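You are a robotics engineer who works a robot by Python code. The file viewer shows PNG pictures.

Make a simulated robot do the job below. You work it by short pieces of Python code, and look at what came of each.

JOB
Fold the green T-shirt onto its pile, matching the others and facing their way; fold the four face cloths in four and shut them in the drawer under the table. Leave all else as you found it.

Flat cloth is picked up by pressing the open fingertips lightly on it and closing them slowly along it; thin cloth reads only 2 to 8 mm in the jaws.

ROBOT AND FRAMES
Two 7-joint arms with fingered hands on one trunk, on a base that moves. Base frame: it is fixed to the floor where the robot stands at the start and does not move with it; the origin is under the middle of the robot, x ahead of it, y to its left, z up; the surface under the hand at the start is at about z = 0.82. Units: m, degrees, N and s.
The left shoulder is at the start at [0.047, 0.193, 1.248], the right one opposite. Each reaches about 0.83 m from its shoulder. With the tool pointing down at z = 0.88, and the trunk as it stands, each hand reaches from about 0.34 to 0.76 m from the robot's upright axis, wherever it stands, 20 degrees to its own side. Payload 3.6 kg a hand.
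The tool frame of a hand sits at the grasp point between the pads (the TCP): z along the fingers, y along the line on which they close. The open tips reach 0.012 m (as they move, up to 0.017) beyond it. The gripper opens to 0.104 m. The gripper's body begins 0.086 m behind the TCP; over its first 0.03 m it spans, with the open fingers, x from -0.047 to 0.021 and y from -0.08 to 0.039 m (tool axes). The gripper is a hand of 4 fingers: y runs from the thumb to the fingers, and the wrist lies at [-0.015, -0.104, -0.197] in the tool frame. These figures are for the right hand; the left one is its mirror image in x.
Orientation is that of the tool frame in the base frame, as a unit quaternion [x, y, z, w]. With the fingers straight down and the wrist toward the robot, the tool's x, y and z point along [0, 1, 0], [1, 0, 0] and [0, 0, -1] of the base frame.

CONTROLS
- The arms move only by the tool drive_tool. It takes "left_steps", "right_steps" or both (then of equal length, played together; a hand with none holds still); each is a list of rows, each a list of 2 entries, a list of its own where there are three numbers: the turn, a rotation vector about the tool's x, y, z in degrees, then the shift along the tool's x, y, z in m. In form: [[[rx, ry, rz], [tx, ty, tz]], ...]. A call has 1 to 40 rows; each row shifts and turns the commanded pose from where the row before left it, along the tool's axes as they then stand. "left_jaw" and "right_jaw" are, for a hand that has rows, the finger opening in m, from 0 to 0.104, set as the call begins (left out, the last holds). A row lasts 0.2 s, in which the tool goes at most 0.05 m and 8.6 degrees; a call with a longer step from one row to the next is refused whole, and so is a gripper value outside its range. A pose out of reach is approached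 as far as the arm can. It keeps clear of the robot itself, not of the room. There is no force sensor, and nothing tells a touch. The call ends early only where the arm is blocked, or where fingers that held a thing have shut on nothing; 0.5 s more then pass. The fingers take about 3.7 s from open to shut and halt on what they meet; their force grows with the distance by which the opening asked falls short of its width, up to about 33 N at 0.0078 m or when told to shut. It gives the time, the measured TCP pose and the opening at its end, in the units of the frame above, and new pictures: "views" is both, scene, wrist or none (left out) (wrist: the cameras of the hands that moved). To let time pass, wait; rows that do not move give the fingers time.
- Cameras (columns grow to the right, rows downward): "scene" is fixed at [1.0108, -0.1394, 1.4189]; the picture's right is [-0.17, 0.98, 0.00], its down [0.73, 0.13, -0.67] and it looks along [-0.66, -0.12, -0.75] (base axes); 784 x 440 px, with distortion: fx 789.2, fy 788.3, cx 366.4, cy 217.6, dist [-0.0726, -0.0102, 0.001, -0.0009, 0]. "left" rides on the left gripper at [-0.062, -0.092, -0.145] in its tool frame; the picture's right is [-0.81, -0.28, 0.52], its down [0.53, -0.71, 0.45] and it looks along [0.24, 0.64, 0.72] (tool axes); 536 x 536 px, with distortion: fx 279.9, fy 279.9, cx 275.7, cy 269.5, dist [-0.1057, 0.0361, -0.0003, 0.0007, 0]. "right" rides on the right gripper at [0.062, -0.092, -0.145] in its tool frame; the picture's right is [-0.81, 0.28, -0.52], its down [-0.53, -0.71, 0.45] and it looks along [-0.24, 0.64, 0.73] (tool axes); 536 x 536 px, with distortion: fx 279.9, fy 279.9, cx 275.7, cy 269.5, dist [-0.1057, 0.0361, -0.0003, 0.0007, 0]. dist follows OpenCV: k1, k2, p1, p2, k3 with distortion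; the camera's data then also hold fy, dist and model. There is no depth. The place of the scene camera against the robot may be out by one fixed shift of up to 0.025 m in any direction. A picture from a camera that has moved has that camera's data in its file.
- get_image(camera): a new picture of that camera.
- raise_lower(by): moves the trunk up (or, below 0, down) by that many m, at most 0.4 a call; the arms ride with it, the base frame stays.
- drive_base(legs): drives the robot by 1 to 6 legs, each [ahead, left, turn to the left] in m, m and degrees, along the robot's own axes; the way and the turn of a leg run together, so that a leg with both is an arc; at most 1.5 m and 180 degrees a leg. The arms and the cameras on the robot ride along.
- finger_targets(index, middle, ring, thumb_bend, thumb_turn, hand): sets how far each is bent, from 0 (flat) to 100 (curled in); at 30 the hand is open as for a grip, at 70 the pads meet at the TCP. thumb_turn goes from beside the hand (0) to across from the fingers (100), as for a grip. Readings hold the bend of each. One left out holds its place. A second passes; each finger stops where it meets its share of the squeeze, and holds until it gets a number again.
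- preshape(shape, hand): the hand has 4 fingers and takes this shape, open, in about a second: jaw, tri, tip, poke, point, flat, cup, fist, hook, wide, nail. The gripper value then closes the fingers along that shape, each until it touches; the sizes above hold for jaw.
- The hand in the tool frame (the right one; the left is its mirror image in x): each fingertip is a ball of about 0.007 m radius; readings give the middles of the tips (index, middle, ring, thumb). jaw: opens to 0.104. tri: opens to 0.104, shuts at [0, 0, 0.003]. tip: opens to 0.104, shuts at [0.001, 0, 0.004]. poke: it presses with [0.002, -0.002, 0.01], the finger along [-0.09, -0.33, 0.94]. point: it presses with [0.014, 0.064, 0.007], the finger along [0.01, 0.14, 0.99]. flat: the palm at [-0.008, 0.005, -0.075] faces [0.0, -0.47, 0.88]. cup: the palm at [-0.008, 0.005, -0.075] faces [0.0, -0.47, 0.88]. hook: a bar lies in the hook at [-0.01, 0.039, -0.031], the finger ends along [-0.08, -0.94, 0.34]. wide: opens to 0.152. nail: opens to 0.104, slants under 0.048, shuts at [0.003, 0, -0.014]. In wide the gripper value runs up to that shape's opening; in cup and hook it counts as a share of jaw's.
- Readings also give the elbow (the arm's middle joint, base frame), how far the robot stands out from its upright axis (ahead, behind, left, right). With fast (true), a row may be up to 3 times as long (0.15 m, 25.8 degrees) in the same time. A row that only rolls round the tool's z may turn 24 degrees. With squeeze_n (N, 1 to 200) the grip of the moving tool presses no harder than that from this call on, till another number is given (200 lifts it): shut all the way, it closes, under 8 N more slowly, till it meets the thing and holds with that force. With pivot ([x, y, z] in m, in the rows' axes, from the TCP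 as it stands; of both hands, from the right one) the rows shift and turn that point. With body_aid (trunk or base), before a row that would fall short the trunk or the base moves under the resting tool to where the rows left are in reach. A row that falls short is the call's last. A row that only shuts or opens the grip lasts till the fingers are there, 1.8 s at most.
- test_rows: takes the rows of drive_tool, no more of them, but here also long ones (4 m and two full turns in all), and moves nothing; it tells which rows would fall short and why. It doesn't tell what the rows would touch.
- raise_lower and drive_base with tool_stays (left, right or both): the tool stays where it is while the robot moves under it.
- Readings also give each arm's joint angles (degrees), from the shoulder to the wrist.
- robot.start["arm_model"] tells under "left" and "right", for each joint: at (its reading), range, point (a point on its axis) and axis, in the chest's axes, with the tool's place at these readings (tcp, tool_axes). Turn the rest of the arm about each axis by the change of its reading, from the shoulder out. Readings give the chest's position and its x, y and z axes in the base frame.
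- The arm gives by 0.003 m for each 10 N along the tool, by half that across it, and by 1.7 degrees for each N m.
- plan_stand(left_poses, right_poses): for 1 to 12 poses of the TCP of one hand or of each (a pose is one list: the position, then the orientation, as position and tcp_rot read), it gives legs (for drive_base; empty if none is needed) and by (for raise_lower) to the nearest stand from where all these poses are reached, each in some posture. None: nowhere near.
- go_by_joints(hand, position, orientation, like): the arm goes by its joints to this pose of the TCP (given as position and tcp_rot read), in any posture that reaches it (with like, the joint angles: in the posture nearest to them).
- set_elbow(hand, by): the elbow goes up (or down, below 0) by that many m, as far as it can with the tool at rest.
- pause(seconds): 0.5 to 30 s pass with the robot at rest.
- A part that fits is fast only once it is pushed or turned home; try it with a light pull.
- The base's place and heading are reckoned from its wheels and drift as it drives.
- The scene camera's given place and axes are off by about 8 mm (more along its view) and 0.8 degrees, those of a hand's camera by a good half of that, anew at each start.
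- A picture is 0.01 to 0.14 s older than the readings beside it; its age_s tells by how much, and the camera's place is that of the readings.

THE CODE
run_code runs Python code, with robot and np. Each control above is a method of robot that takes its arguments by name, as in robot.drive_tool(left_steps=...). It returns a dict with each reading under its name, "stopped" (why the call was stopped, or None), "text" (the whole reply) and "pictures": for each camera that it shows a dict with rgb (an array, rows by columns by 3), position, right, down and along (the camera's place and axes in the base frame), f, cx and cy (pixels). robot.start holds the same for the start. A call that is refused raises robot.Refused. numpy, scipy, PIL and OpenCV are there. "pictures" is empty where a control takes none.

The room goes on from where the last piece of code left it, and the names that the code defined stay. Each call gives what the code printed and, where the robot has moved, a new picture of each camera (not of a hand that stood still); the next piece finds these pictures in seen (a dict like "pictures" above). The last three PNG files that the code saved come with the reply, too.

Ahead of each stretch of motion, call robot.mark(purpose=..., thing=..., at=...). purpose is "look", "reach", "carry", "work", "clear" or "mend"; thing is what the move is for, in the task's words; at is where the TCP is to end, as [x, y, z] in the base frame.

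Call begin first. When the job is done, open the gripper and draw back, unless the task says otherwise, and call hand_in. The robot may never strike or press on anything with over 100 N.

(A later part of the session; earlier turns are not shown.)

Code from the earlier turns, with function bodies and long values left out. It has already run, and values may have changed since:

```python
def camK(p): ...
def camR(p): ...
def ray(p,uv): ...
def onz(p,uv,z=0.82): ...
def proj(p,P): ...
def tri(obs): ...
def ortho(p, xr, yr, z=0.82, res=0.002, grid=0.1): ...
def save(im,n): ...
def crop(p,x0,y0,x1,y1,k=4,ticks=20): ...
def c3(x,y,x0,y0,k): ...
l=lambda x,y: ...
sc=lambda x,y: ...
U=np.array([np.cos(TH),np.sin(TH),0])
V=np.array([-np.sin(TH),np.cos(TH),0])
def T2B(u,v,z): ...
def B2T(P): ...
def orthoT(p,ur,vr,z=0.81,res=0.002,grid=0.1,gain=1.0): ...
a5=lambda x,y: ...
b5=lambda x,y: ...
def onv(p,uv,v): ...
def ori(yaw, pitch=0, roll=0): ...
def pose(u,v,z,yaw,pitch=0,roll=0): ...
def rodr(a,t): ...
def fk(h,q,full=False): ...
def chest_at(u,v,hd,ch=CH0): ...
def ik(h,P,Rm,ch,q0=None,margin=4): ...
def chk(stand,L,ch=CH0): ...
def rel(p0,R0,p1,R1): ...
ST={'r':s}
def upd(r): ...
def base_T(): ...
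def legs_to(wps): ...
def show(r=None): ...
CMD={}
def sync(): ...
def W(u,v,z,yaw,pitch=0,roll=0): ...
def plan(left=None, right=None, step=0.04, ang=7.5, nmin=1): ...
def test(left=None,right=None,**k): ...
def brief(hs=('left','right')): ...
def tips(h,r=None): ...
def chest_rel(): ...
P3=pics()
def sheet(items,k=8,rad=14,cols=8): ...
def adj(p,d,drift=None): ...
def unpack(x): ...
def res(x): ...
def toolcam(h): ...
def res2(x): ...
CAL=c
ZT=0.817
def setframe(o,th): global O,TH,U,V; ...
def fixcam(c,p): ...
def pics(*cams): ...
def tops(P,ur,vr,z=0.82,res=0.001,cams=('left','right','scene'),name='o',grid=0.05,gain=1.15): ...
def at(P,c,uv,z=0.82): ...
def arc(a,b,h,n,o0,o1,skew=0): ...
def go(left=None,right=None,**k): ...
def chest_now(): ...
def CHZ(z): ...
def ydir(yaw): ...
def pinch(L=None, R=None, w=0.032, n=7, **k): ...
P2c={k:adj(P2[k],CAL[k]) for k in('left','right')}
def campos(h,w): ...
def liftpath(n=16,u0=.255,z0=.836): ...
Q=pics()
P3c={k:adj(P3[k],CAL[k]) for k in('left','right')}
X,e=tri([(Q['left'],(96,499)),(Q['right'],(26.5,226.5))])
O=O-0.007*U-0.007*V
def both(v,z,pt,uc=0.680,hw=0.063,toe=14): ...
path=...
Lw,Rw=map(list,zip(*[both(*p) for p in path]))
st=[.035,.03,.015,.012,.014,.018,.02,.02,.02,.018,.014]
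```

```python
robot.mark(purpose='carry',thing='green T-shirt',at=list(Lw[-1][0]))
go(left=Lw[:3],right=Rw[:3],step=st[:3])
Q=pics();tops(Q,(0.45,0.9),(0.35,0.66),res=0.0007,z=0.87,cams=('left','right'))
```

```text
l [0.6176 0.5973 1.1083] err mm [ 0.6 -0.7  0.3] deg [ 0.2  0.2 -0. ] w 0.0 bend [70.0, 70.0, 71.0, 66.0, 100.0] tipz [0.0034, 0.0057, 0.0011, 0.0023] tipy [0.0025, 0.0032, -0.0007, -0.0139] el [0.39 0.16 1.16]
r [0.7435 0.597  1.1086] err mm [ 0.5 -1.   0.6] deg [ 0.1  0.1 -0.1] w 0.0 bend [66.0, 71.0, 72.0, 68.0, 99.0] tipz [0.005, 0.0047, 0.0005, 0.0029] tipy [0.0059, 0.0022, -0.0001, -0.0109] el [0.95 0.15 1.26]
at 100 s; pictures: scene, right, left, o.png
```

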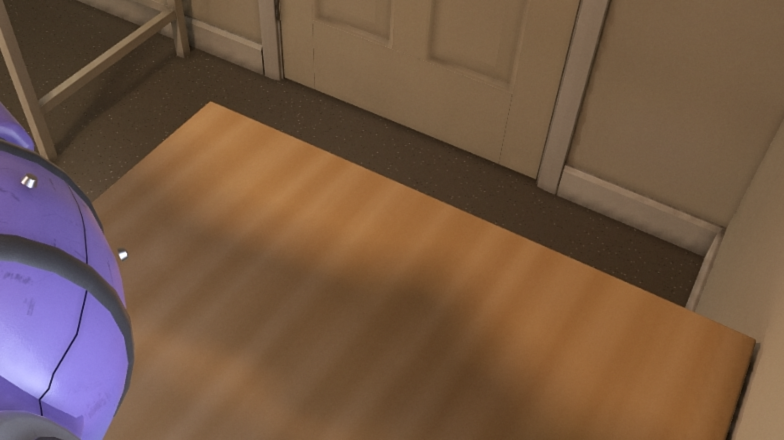

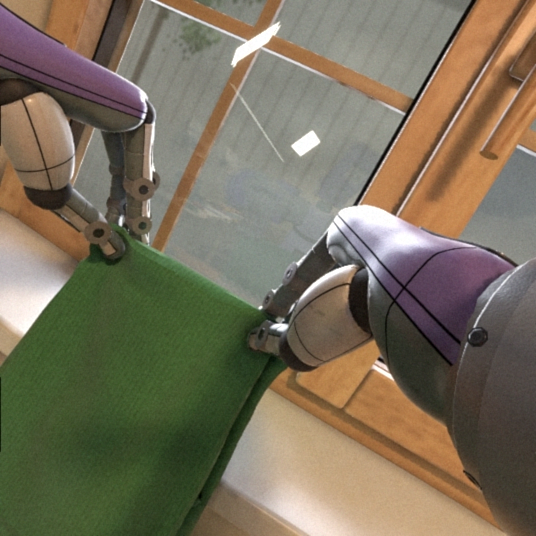

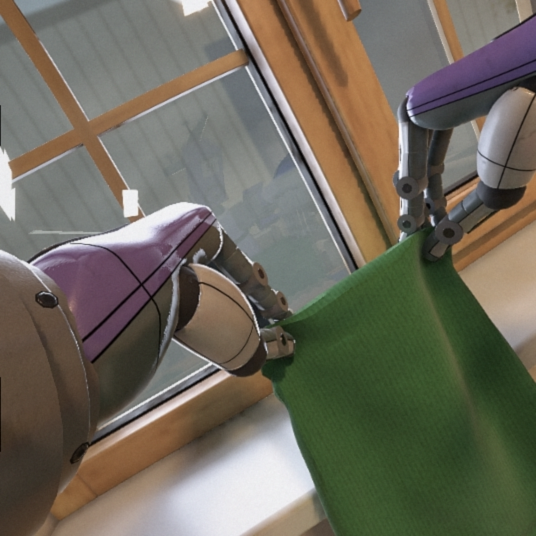

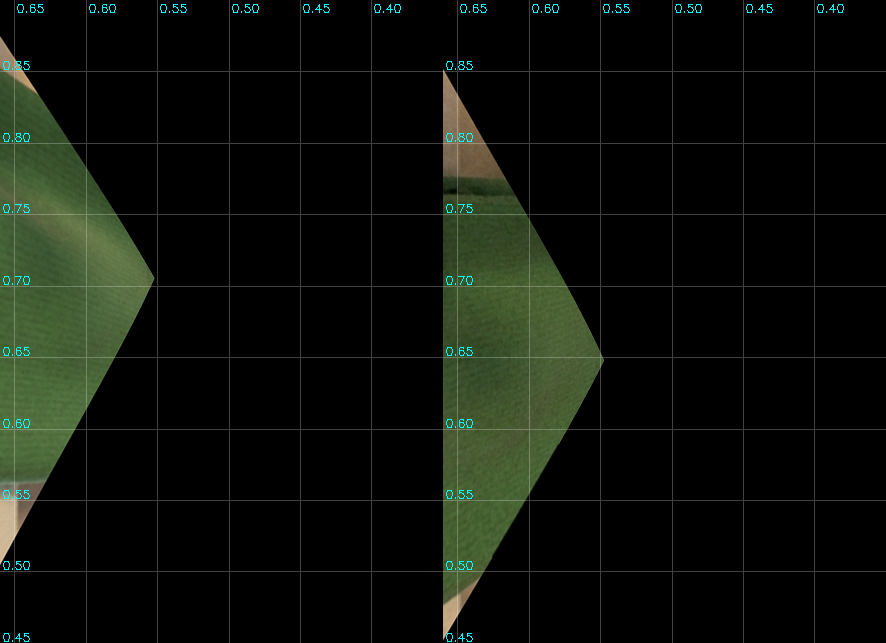

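```python
path=[(0.574,1.094,38),(0.55,1.086,38),(0.52,1.076,38),(0.49,1.056,38),(0.46,1.024,38),(0.43,0.986,36),(0.40,0.946,33),(0.378,0.916,28),(0.364,0.897,24)]
Lw,Rw=map(list,zip(*[both(*p) for p in path]))
go(left=Lw[:4],right=Rw[:4],step=0.014)
Q=pics();tops(Q,(0.45,0.9),(0.35,0.66),res=0.0007,z=0.87,cams=('left','right'),gain=1.5)
```

```text
l [0.6178 0.4893 1.0557] err mm [ 0.8 -0.7 -0.3] deg [ 0.1  0.3 -0.1] w 0.0 bend [70.0, 70.0, 71.0, 66.0, 100.0] tipz [0.0034, 0.0057, 0.0011, 0.0023] tipy [0.0025, 0.0032, -0.0007, -0.0139] el [0.32 0.11 1.08]
r [0.7433 0.4896 1.0556] err mm [ 0.3 -0.4 -0.4] deg [-0. -0. -0.] w 0.0 bend [66.0, 71.0, 72.0, 68.0, 99.0] tipz [0.005, 0.0047, 0.0005, 0.0029] tipy [0.0059, 0.0022, -0.0001, -0.0109] el [1.04 0.11 1.21]
at 102 s; pictures: scene, right, left, o.png
```

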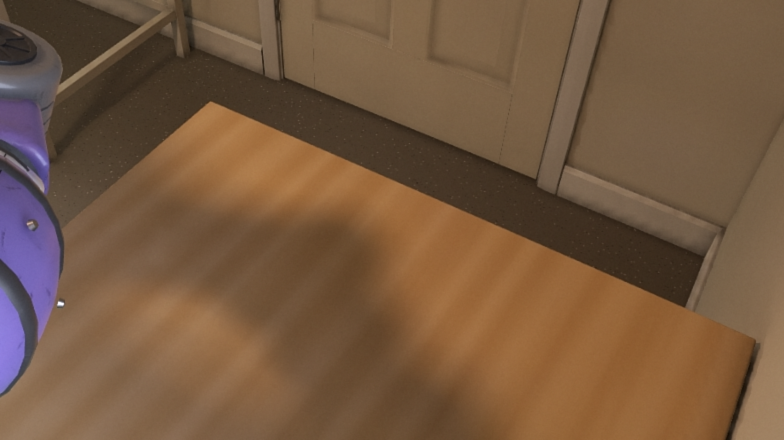

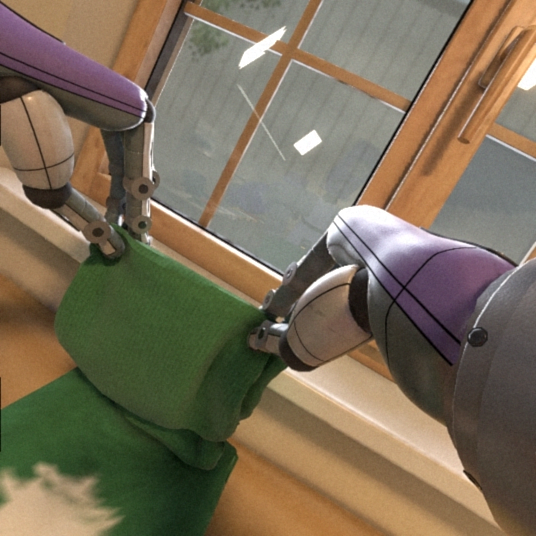

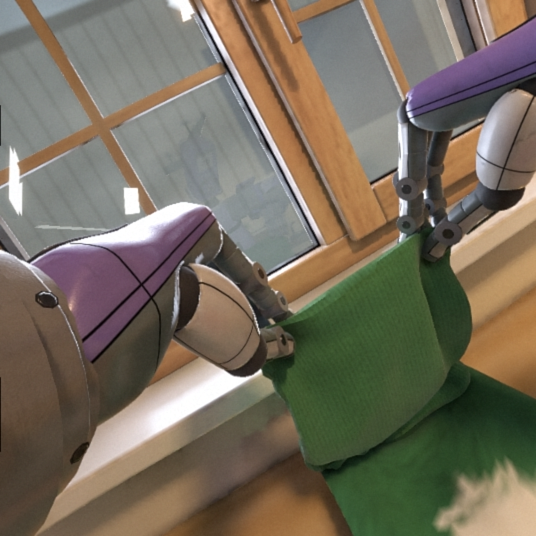

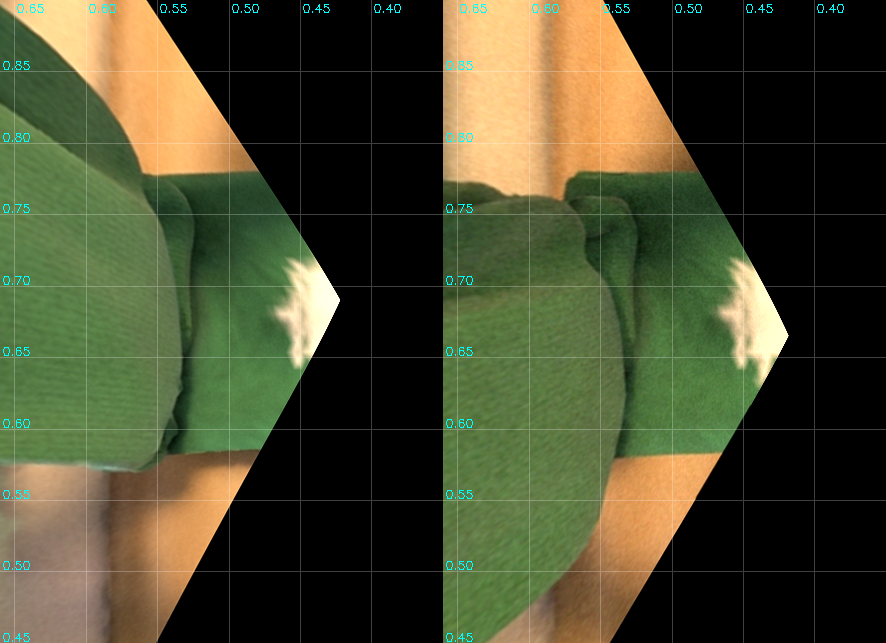

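```python
def br(im,g=1.8): return np.clip(im*g,0,255).astype(np.uint8)
save(br(crop(Q['right'],40,310,290,500,5)),'a');save(br(crop(Q['left'],270,310,510,500,5)),'b')
```

```text
at 102 s; pictures: a.png, b.png
```

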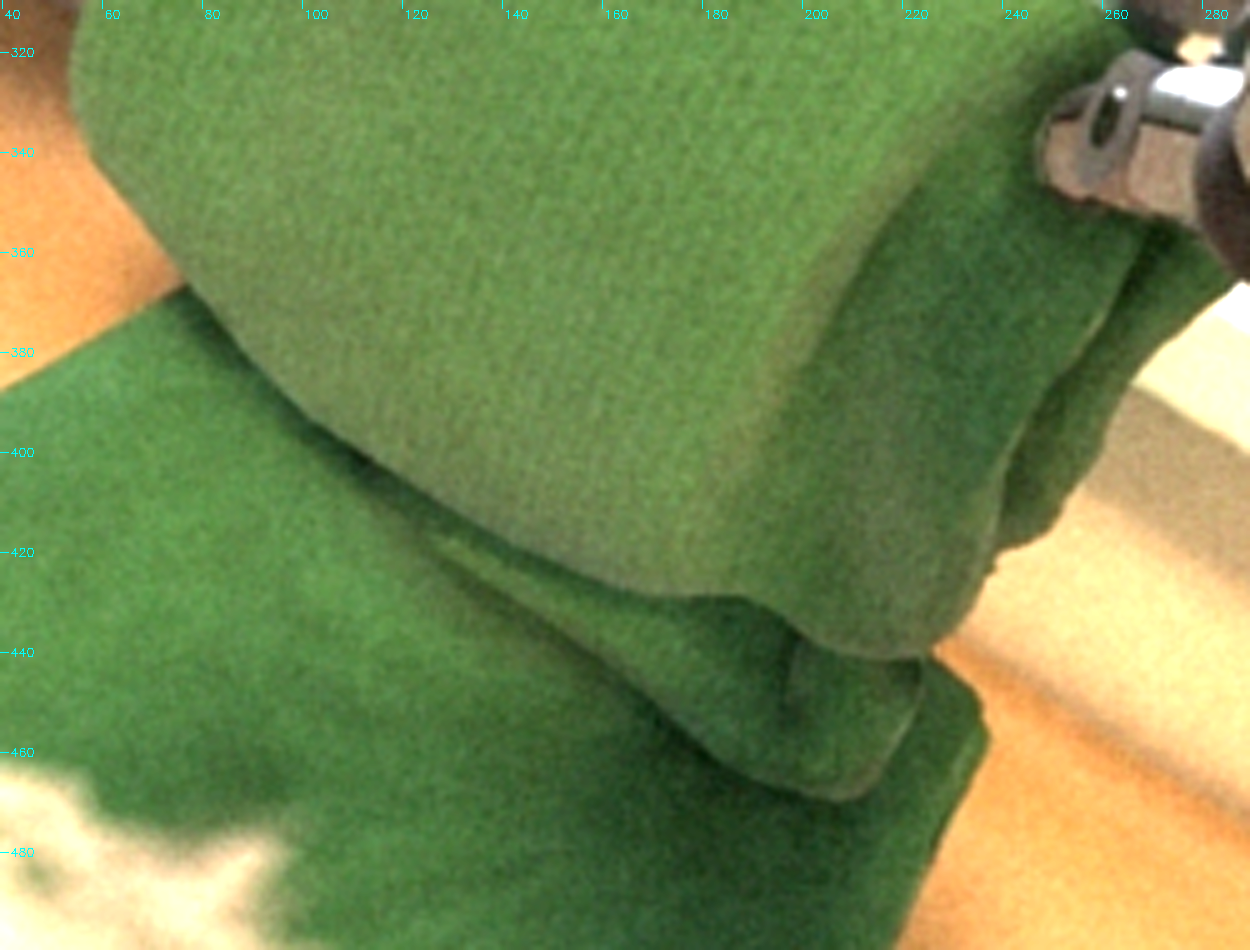

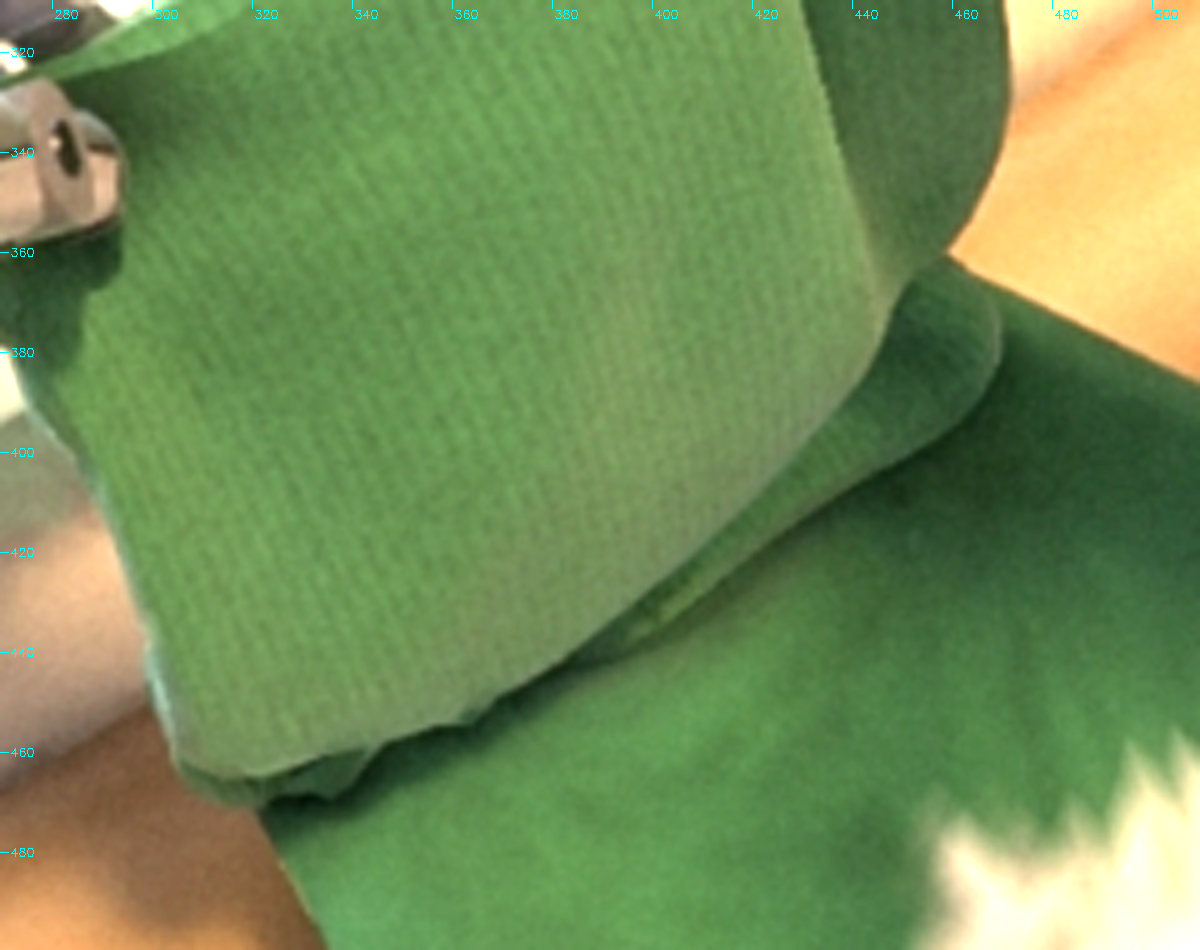

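```python
robot.mark(purpose='mend',thing='green T-shirt',at=list(T2B(.617,.455,1.128)))
Lw,Rw=map(list,zip(*[both(*p) for p in [(0.49,1.09,38),(0.475,1.122,38),(0.46,1.13,38),(0.455,1.13,38)]]))
go(left=Lw,right=Rw,step=0.016)
Q=pics()
save(np.hstack([br(Q['left']['rgb'],1.5),br(Q['right']['rgb'],1.5)]),'a')
```

```text
l [0.6179 0.4543 1.1298] err mm [ 0.9 -0.7 -0.2] deg [ 0.2  0.1 -0.2] w 0.0 bend [70.0, 70.0, 71.0, 66.0, 100.0] tipz [0.0034, 0.0057, 0.0011, 0.0023] tipy [0.0025, 0.0032, -0.0007, -0.0139] el [0.3  0.12 1.12]
r [0.7434 0.4548 1.1298] err mm [ 0.4 -0.2 -0.2] deg [-0. -0. -0.] w 0.0 bend [66.0, 71.0, 72.0, 68.0, 99.0] tipz [0.005, 0.0047, 0.0005, 0.0029] tipy [0.0059, 0.0022, -0.0001, -0.0109] el [1.05 0.09 1.27]
at 105 s; pictures: scene, right, left, a.png
```

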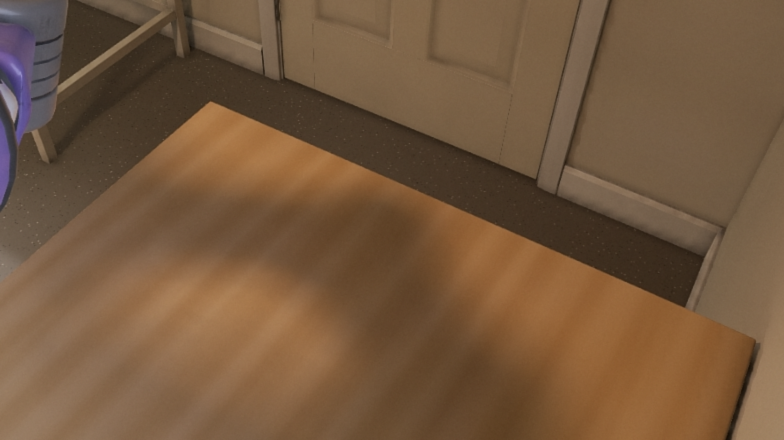

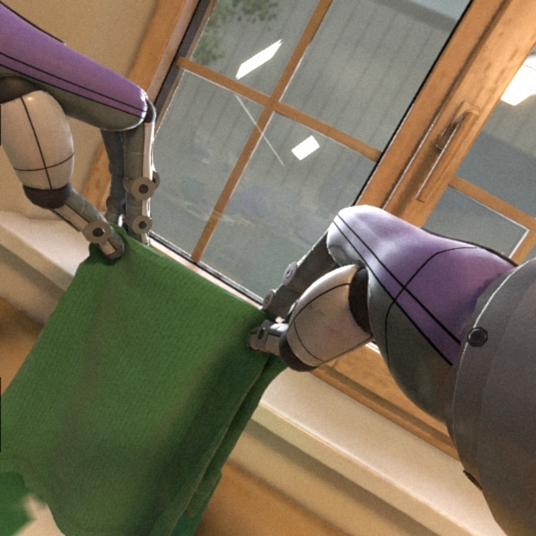

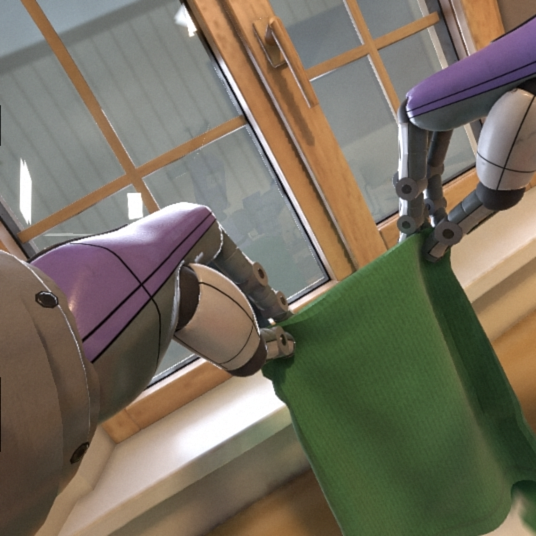

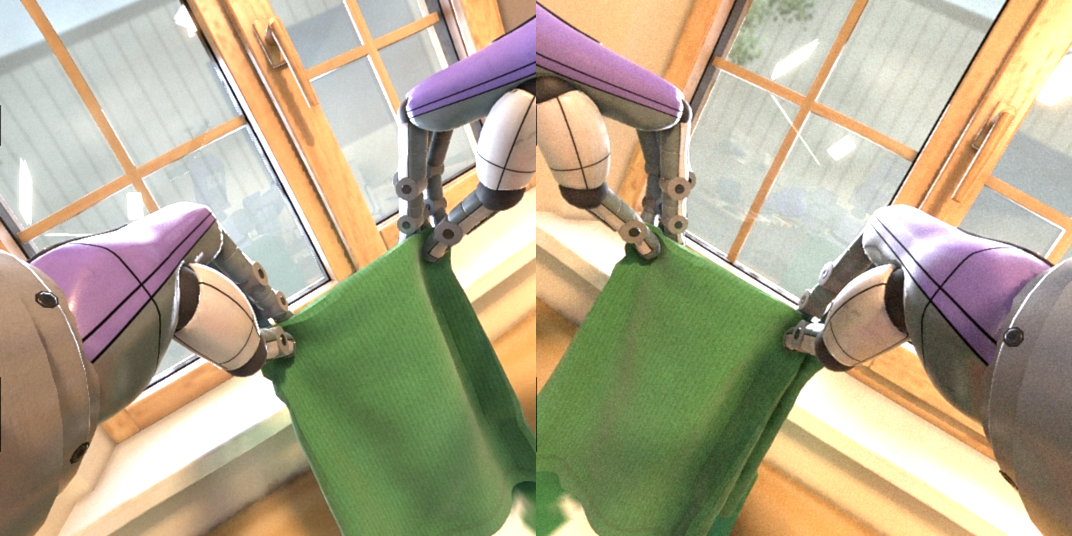

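```python
path=[(0.4325,1.13,38),(0.41,1.13,38),(0.46,1.126,38),(0.51,1.116,38),(0.51,1.078,38),(0.495,1.05,38),(0.475,1.024,38)]
Lw,Rw=map(list,zip(*[both(*p) for p in path]))
robot.mark(purpose='carry',thing='green T-shirt',at=list(T2B(.617,.364,.897)))
go(left=Lw,right=Rw,step=0.08,fast=True)
Q=pics();tops(Q,(0.45,0.9),(0.35,0.66),res=0.0007,z=0.87,cams=('left','right'),gain=1.5)
```

```text
l [0.6179 0.4744 1.0246] err mm [ 0.9 -0.6  0.6] deg [ 0.1  0.2 -0.1] w 0.0 bend [70.0, 70.0, 71.0, 66.0, 100.0] tipz [0.0034, 0.0057, 0.0011, 0.0023] tipy [0.0025, 0.0032, -0.0007, -0.0139] el [0.31 0.1  1.06]
r [0.7437 0.4744 1.0247] err mm [ 0.7 -0.6  0.7] deg [-0. -0. -0.] w 0.0 bend [66.0, 71.0, 72.0, 68.0, 99.0] tipz [0.005, 0.0047, 0.0005, 0.0029] tipy [0.0059, 0.0022, -0.0001, -0.0109] el [1.04 0.11 1.19]
at 106 s; pictures: scene, right, left, o.png
```

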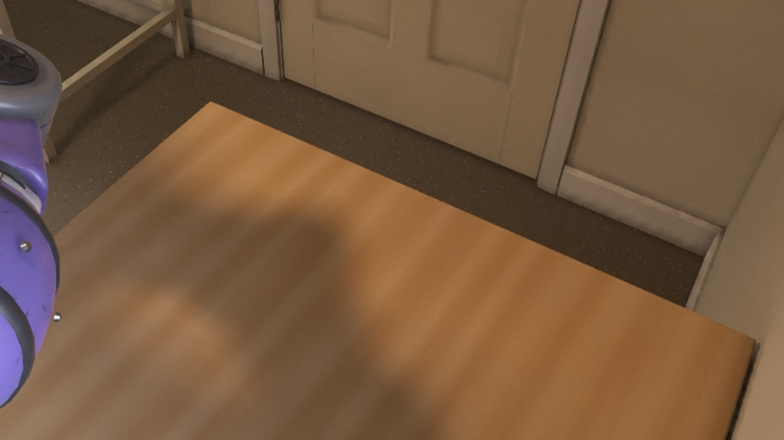

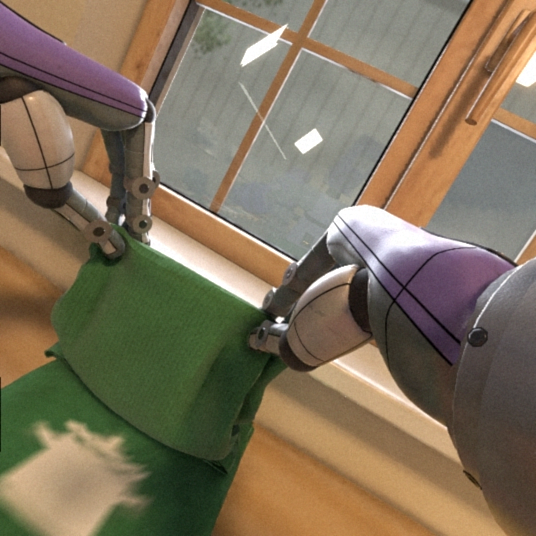

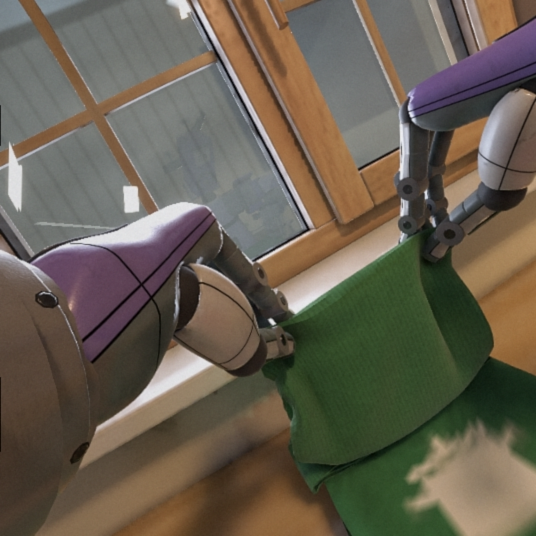

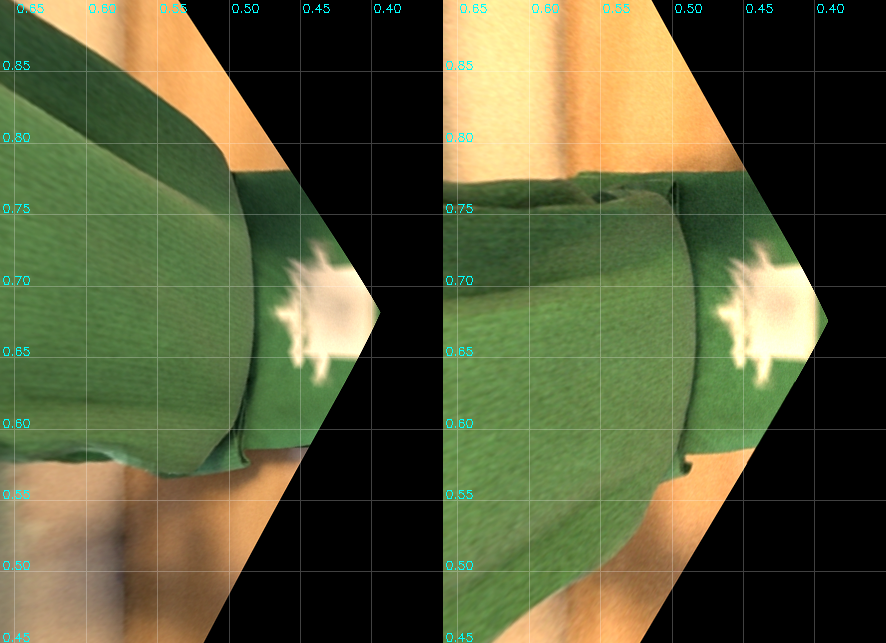

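```python
save(br(crop(Q['right'],30,310,290,500,5)),'a');save(br(crop(Q['left'],260,320,510,510,5)),'b')
print(ST['r']['text'][-600:])
```

```text
: [[0.0077, 0.0059, 0.005], [-0.0103, 0.0022, 0.0047], [-0.0271, -0.0001, 0.0005], [0.0047, -0.0109, 0.0029]]
right_joint angles: [112.7, 44.3, -104.3, 97.7, -0.9, -31.6, 103.2]
right_elbow: [1.311, -0.731, 1.1901]
left joints allow a turn about the tool's z of: [40.0, -180.0]
right joints allow a turn about the tool's z of: [180.0, -320.0]
trunk travel left (down, up): [-0.437, 0.1]
robot x, y, heading: [0.8318, -0.8695, 68.1]
stands out: [0.7, 0.26, 0.42, 0.46]
chest position: [0.852, -0.8299, 1.2145]
chest axes: [[0.3352, 0.8441, -0.4185], [-0.9294, 0.3691, 0.0001], [0.1545, 0.389, 0.9082]]
at 106 s; pictures: a.png, b.png
```

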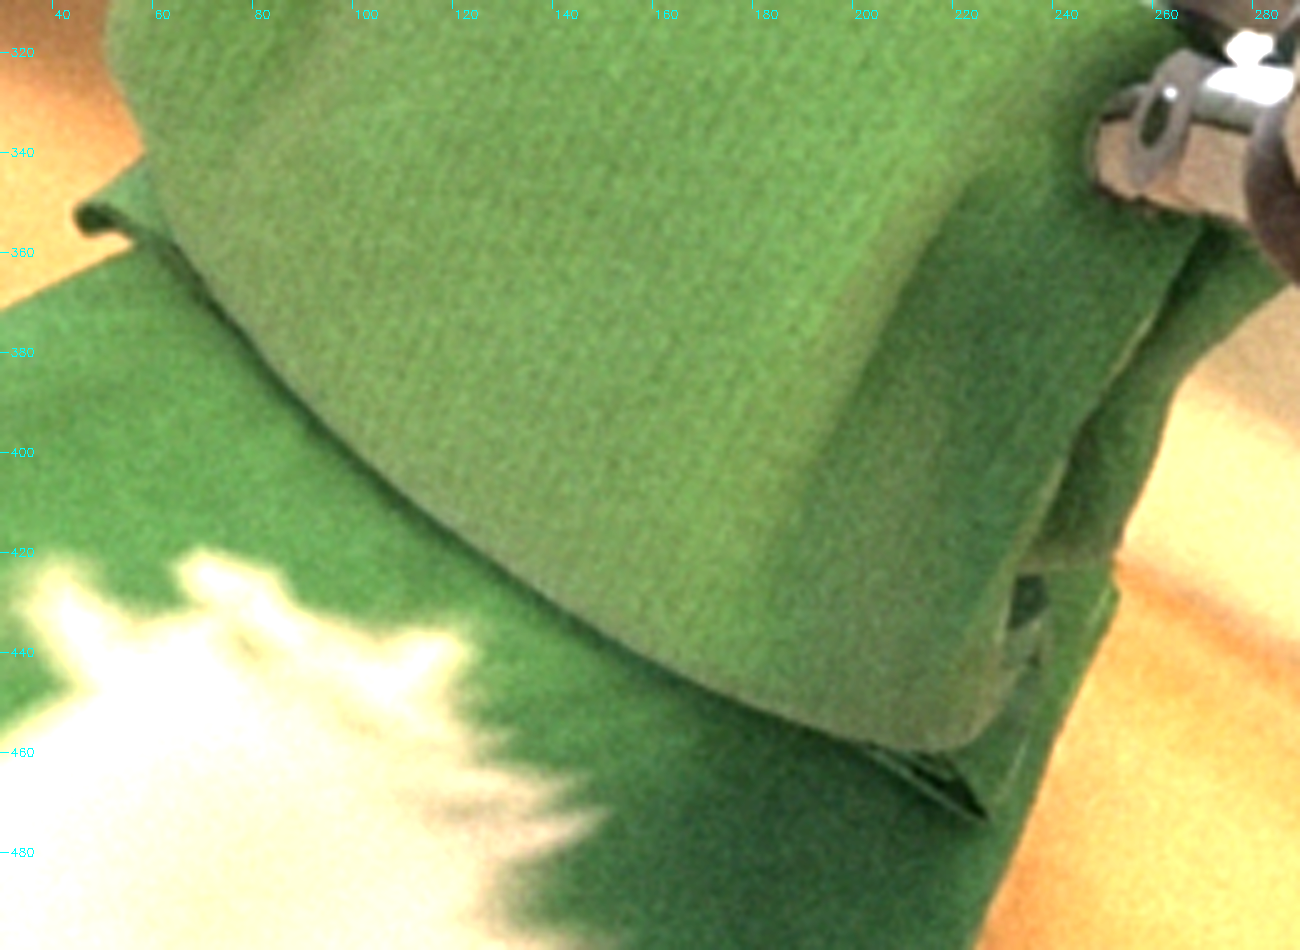

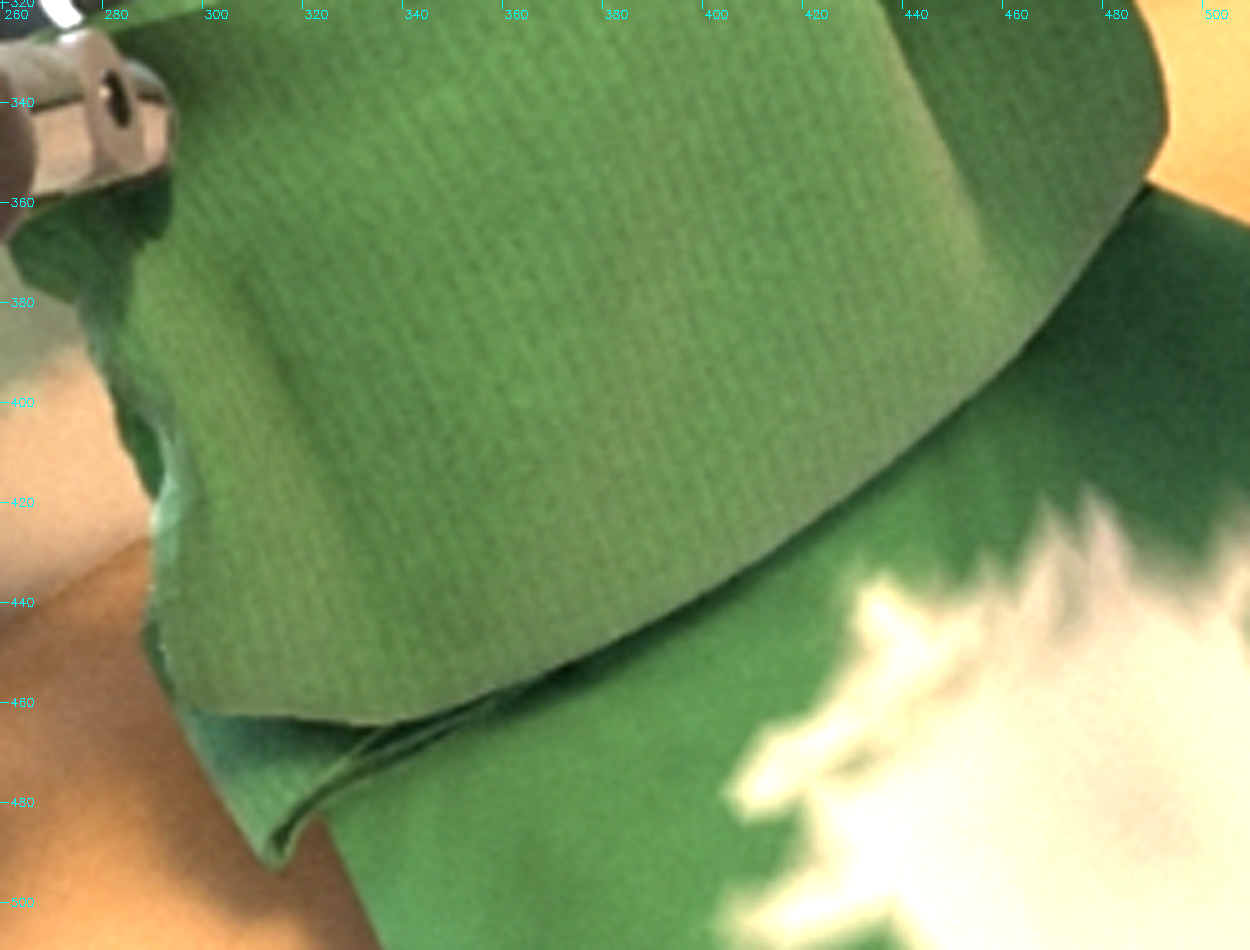

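```python
import time
robot.mark(purpose='mend',thing='green T-shirt',at=list(T2B(.617,.41,1.135)))
path=[(0.48,1.05,38),(0.485,1.075,38),(0.49,1.10,38),(0.49,1.12,38),(0.49,1.135,38),(0.49,1.135,38),(0.45,1.135,38),(0.41,1.135,38)]
Lw,Rw=map(list,zip(*[both(*p) for p in path]))
t0=ST['r']['time_s']
r=go(left=Lw,right=Rw,step=0.08,fast=True,views='wrist',quiet=True)
B=[(r['time_s'],r['pictures']['right'])]
for i in range(14):
    g=robot.get_image(camera='right');B.append((g.get('time_s'),g['pictures']['right']));time.sleep(0.03)
print(t0,[(t,p['age_s']) for t,p in B],g['text'][:200])
save(np.vstack([np.hstack([br(p['rgb'][300:,:300],1.5) for t,p in B[i:i+5]]) for i in (0,5,10)]),'a')
```

```text
106.4 [(108.5, 0.127), (None, 0.114), (None, 0.12), (None, 0.127), (None, 0.111), (None, 0.118), (None, 0.125), (None, 0.131), (None, 0.105), (None, 0.122), (None, 0.129), (None, 0.102), (None, 0.109), (None, 0.116), (None, 0.11)] taken
at 109 s; pictures: scene, right, left, a.png
```

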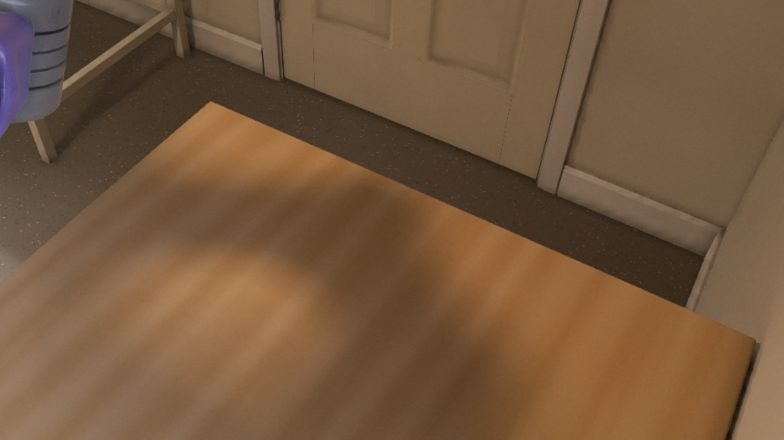

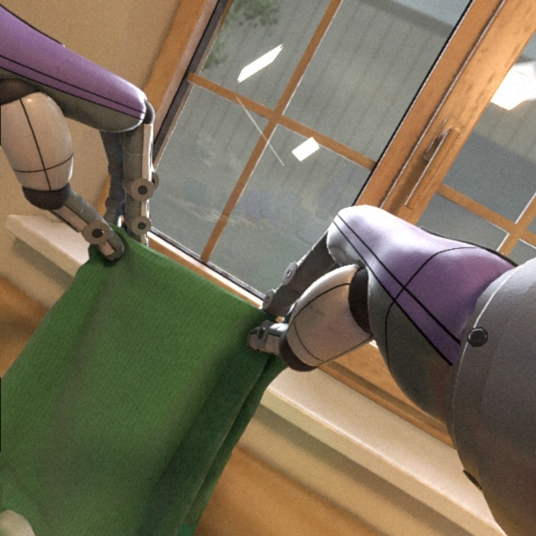

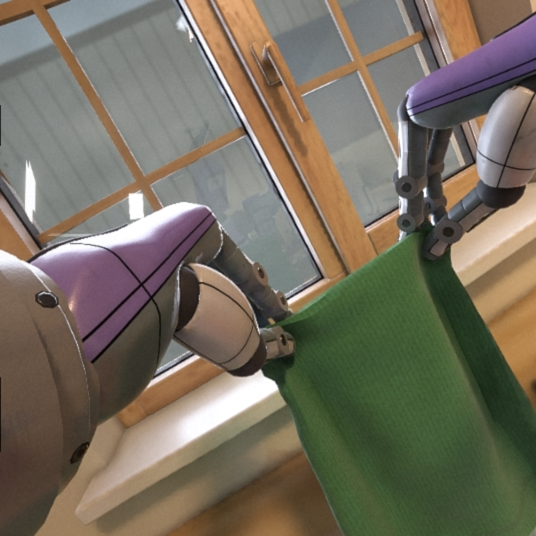

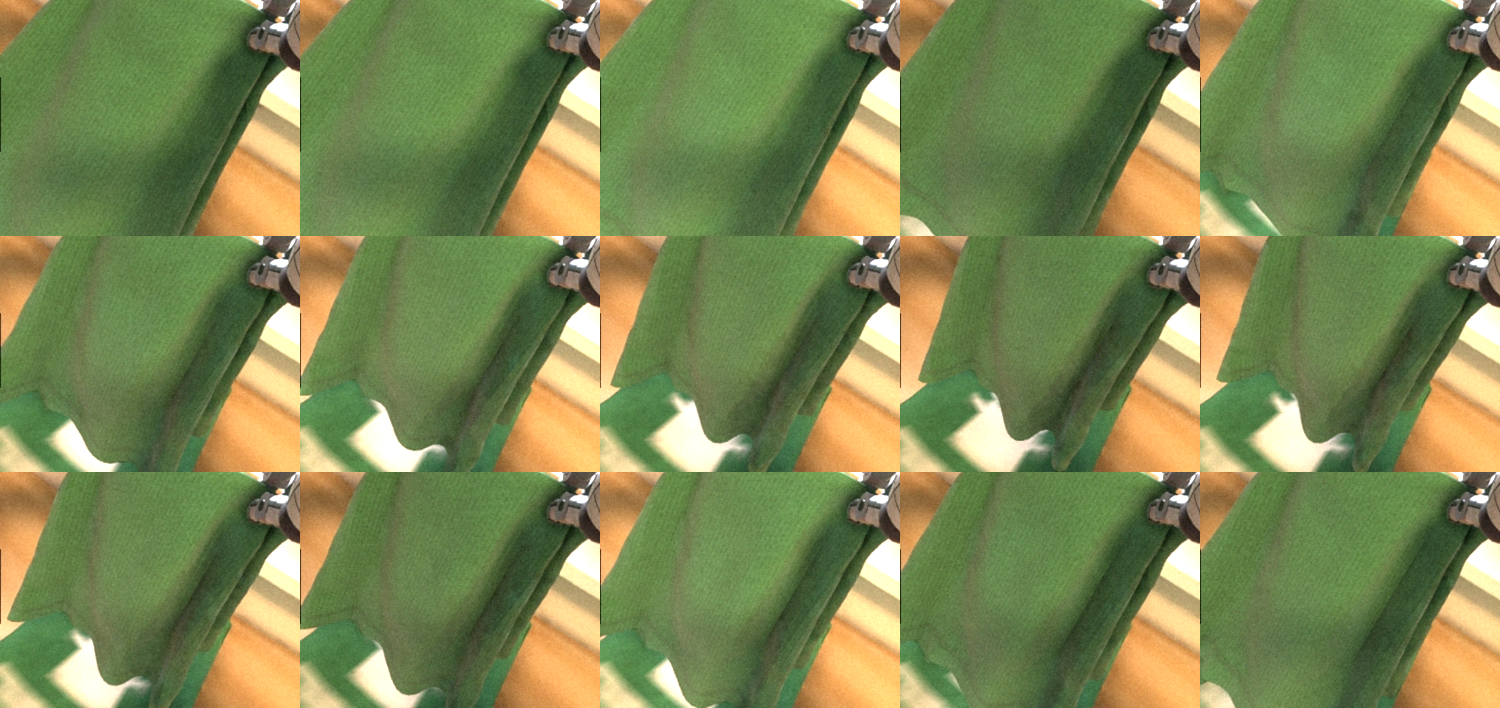

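```python
def onsph(p,uv,c,r):
    d=ray(p,uv)[0];o=np.array(p['position'])-c;b=d@o;t=-b+np.sqrt(b*b-(o@o-r*r));return B2T(np.array(p['position'])+t*d)
pr=fixcam('right',B[8][1]);cl=CMD['left'][0];cr=CMD['right'][0]
print('left corner',onsph(pr,(21,444),cl,0.23),'mid',onsph(pr,(118,504),(cl+cr)/2,0.227),'notch',onsph(pr,(68,434),cl,0.226))
B2=[]
for i in range(10):
    g=robot.get_image(camera='right');B2.append(g['pictures']['right']);time.sleep(0.07)
save(np.vstack([np.hstack([br(p['rgb'][300:,:300],1.5) for p in B2[i:i+5]]) for i in (0,5)]),'a')
```

```text
left corner [0.5994 0.4001 0.9059] mid [0.7047 0.4072 0.9094] notch [0.6211 0.4275 0.9097]
at 112 s; pictures: a.png
```

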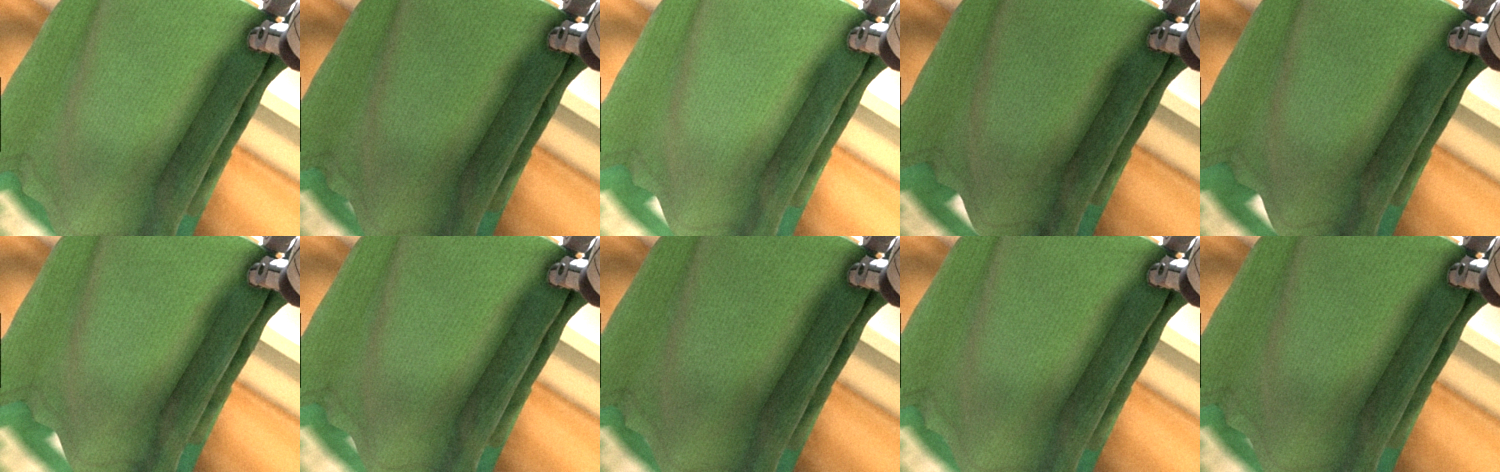

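```python
path=[(0.38,1.143,38),(0.35,1.15,38),(0.42,1.152,38),(0.49,1.15,38),(0.49,1.087,38),(0.46,1.012,38)]
Lw,Rw=map(list,zip(*[both(*p) for p in path]))
rows,_=plan(Lw,Rw,step=0.1);print(robot.test_rows(left_steps=rows['left'],right_steps=rows['right'])['text'][:200])
robot.mark(purpose='carry',thing='green T-shirt',at=list(T2B(.617,.364,.897)))
t0=ST['r']['time_s'];r=go(left=Lw,right=Rw,step=0.1,fast=True);print(r['time_s'])
Q=pics();tops(Q,(0.45,0.9),(0.35,0.66),res=0.0007,z=0.87,cams=('left','right'),gain=1.5)
```

```text
every row is in reach
left fingertips at the last pose, as now bent (base frame): [[1.054, -0.245, 1.012], [1.041, -0.231, 1.008], [1.025, -0.225, 1.008], [1.039, -0.25, 1.002]]
right fingertips at th
l [0.6178 0.4593 1.0117] err mm [ 0.8 -0.7 -0.3] deg [-0.2  0.1  0.1] w 0.0 bend [70.0, 70.0, 71.0, 66.0, 100.0] tipz [0.0034, 0.0057, 0.0011, 0.0023] tipy [0.0025, 0.0032, -0.0007, -0.012] el [0.31 0.09 1.05]
r [0.7435 0.4596 1.0125] err mm [ 0.5 -0.4  0.5] deg [-0.1 -0.  -0. ] w 0.0 bend [66.0, 71.0, 72.0, 68.0, 99.0] tipz [0.005, 0.0047, 0.0005, 0.0029] tipy [0.0059, 0.0022, -0.0001, -0.0109] el [1.05 0.1  1.18]
114.4
at 114 s; pictures: scene, right, left, o.png
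```

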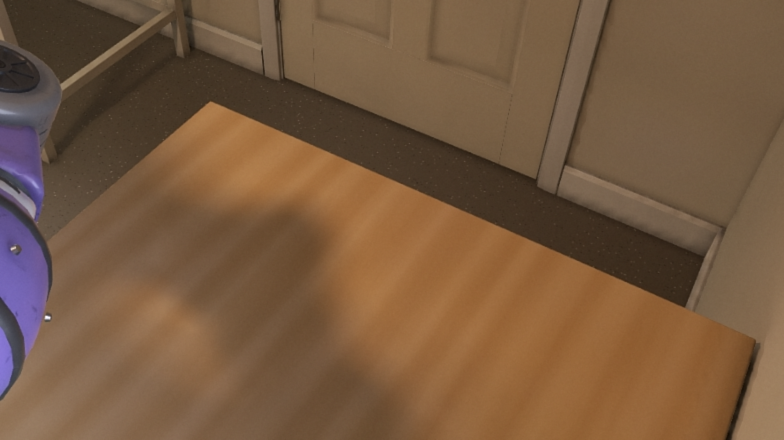

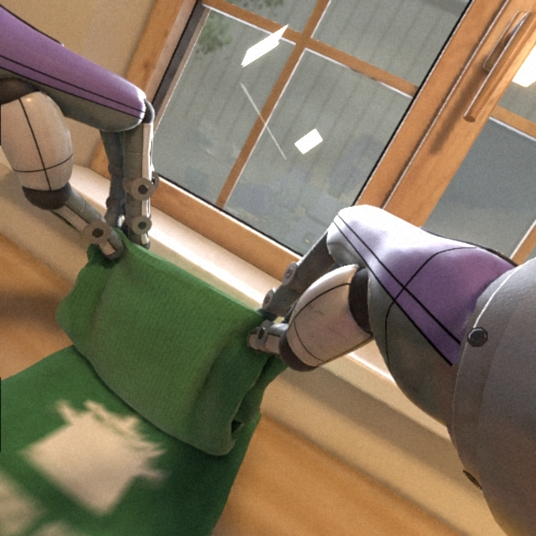

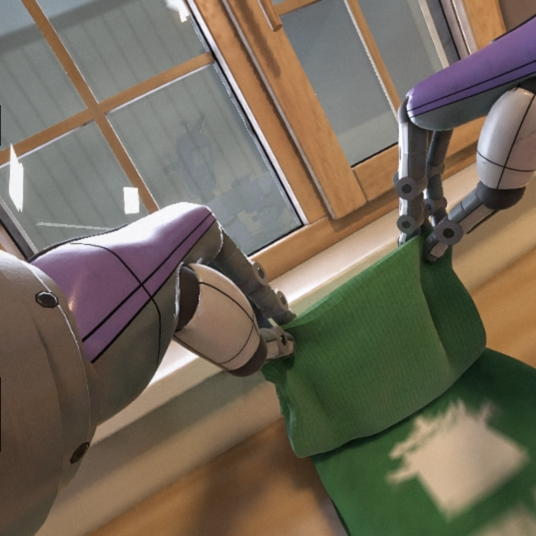

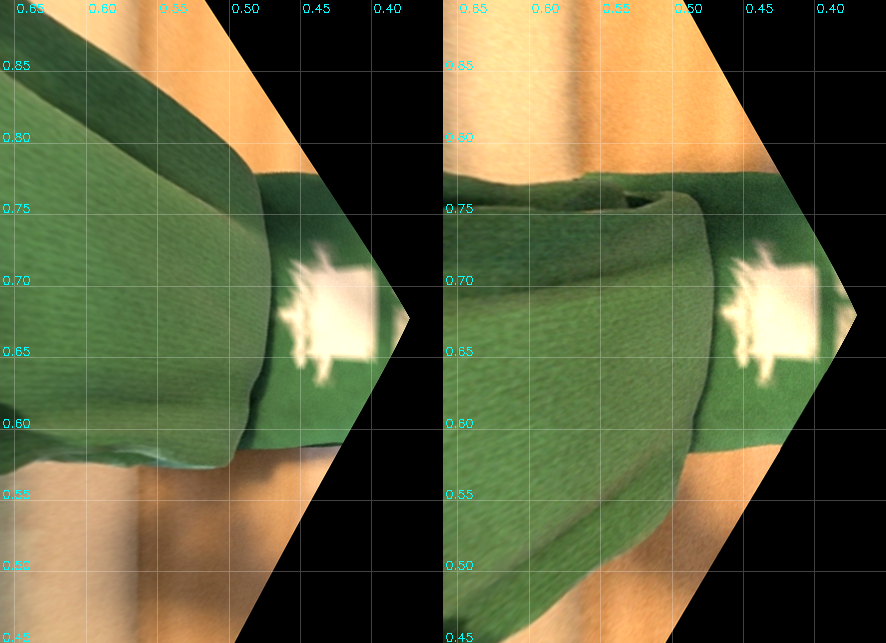

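```python
path=[(0.43,0.978,36),(0.402,0.944,32),(0.382,0.918,26),(0.368,0.90,18)]
Lw,Rw=map(list,zip(*[both(*p,uc=0.683) for p in path]))
go(left=Lw,right=Rw,step=0.016)
Q=pics();tops(Q,(0.5,0.88),(0.3,0.68),res=0.0006,z=0.888,cams=('left','right'),gain=1.4)
```

```text
l [0.6207 0.3696 0.9042] err mm [0.7 1.6 4.2] deg [-0.6  0.   0.2] w 0.0 bend [70.0, 70.0, 71.0, 66.0, 100.0] tipz [0.0037, 0.0057, 0.0011, 0.0031] tipy [0.0022, 0.0032, -0.0007, -0.0134] el [0.3  0.06 1.03]
r [0.7472 0.3686 0.9024] err mm [1.2 0.6 2.4] deg [-0.3 -0.3  0. ] w 0.0 bend [66.0, 71.0, 72.0, 68.0, 99.0] tipz [0.005, 0.0047, 0.0005, 0.0029] tipy [0.0059, 0.0022, -0.0001, -0.0109] el [1.06 0.09 1.18]
at 117 s; pictures: scene, right, left, o.png
```

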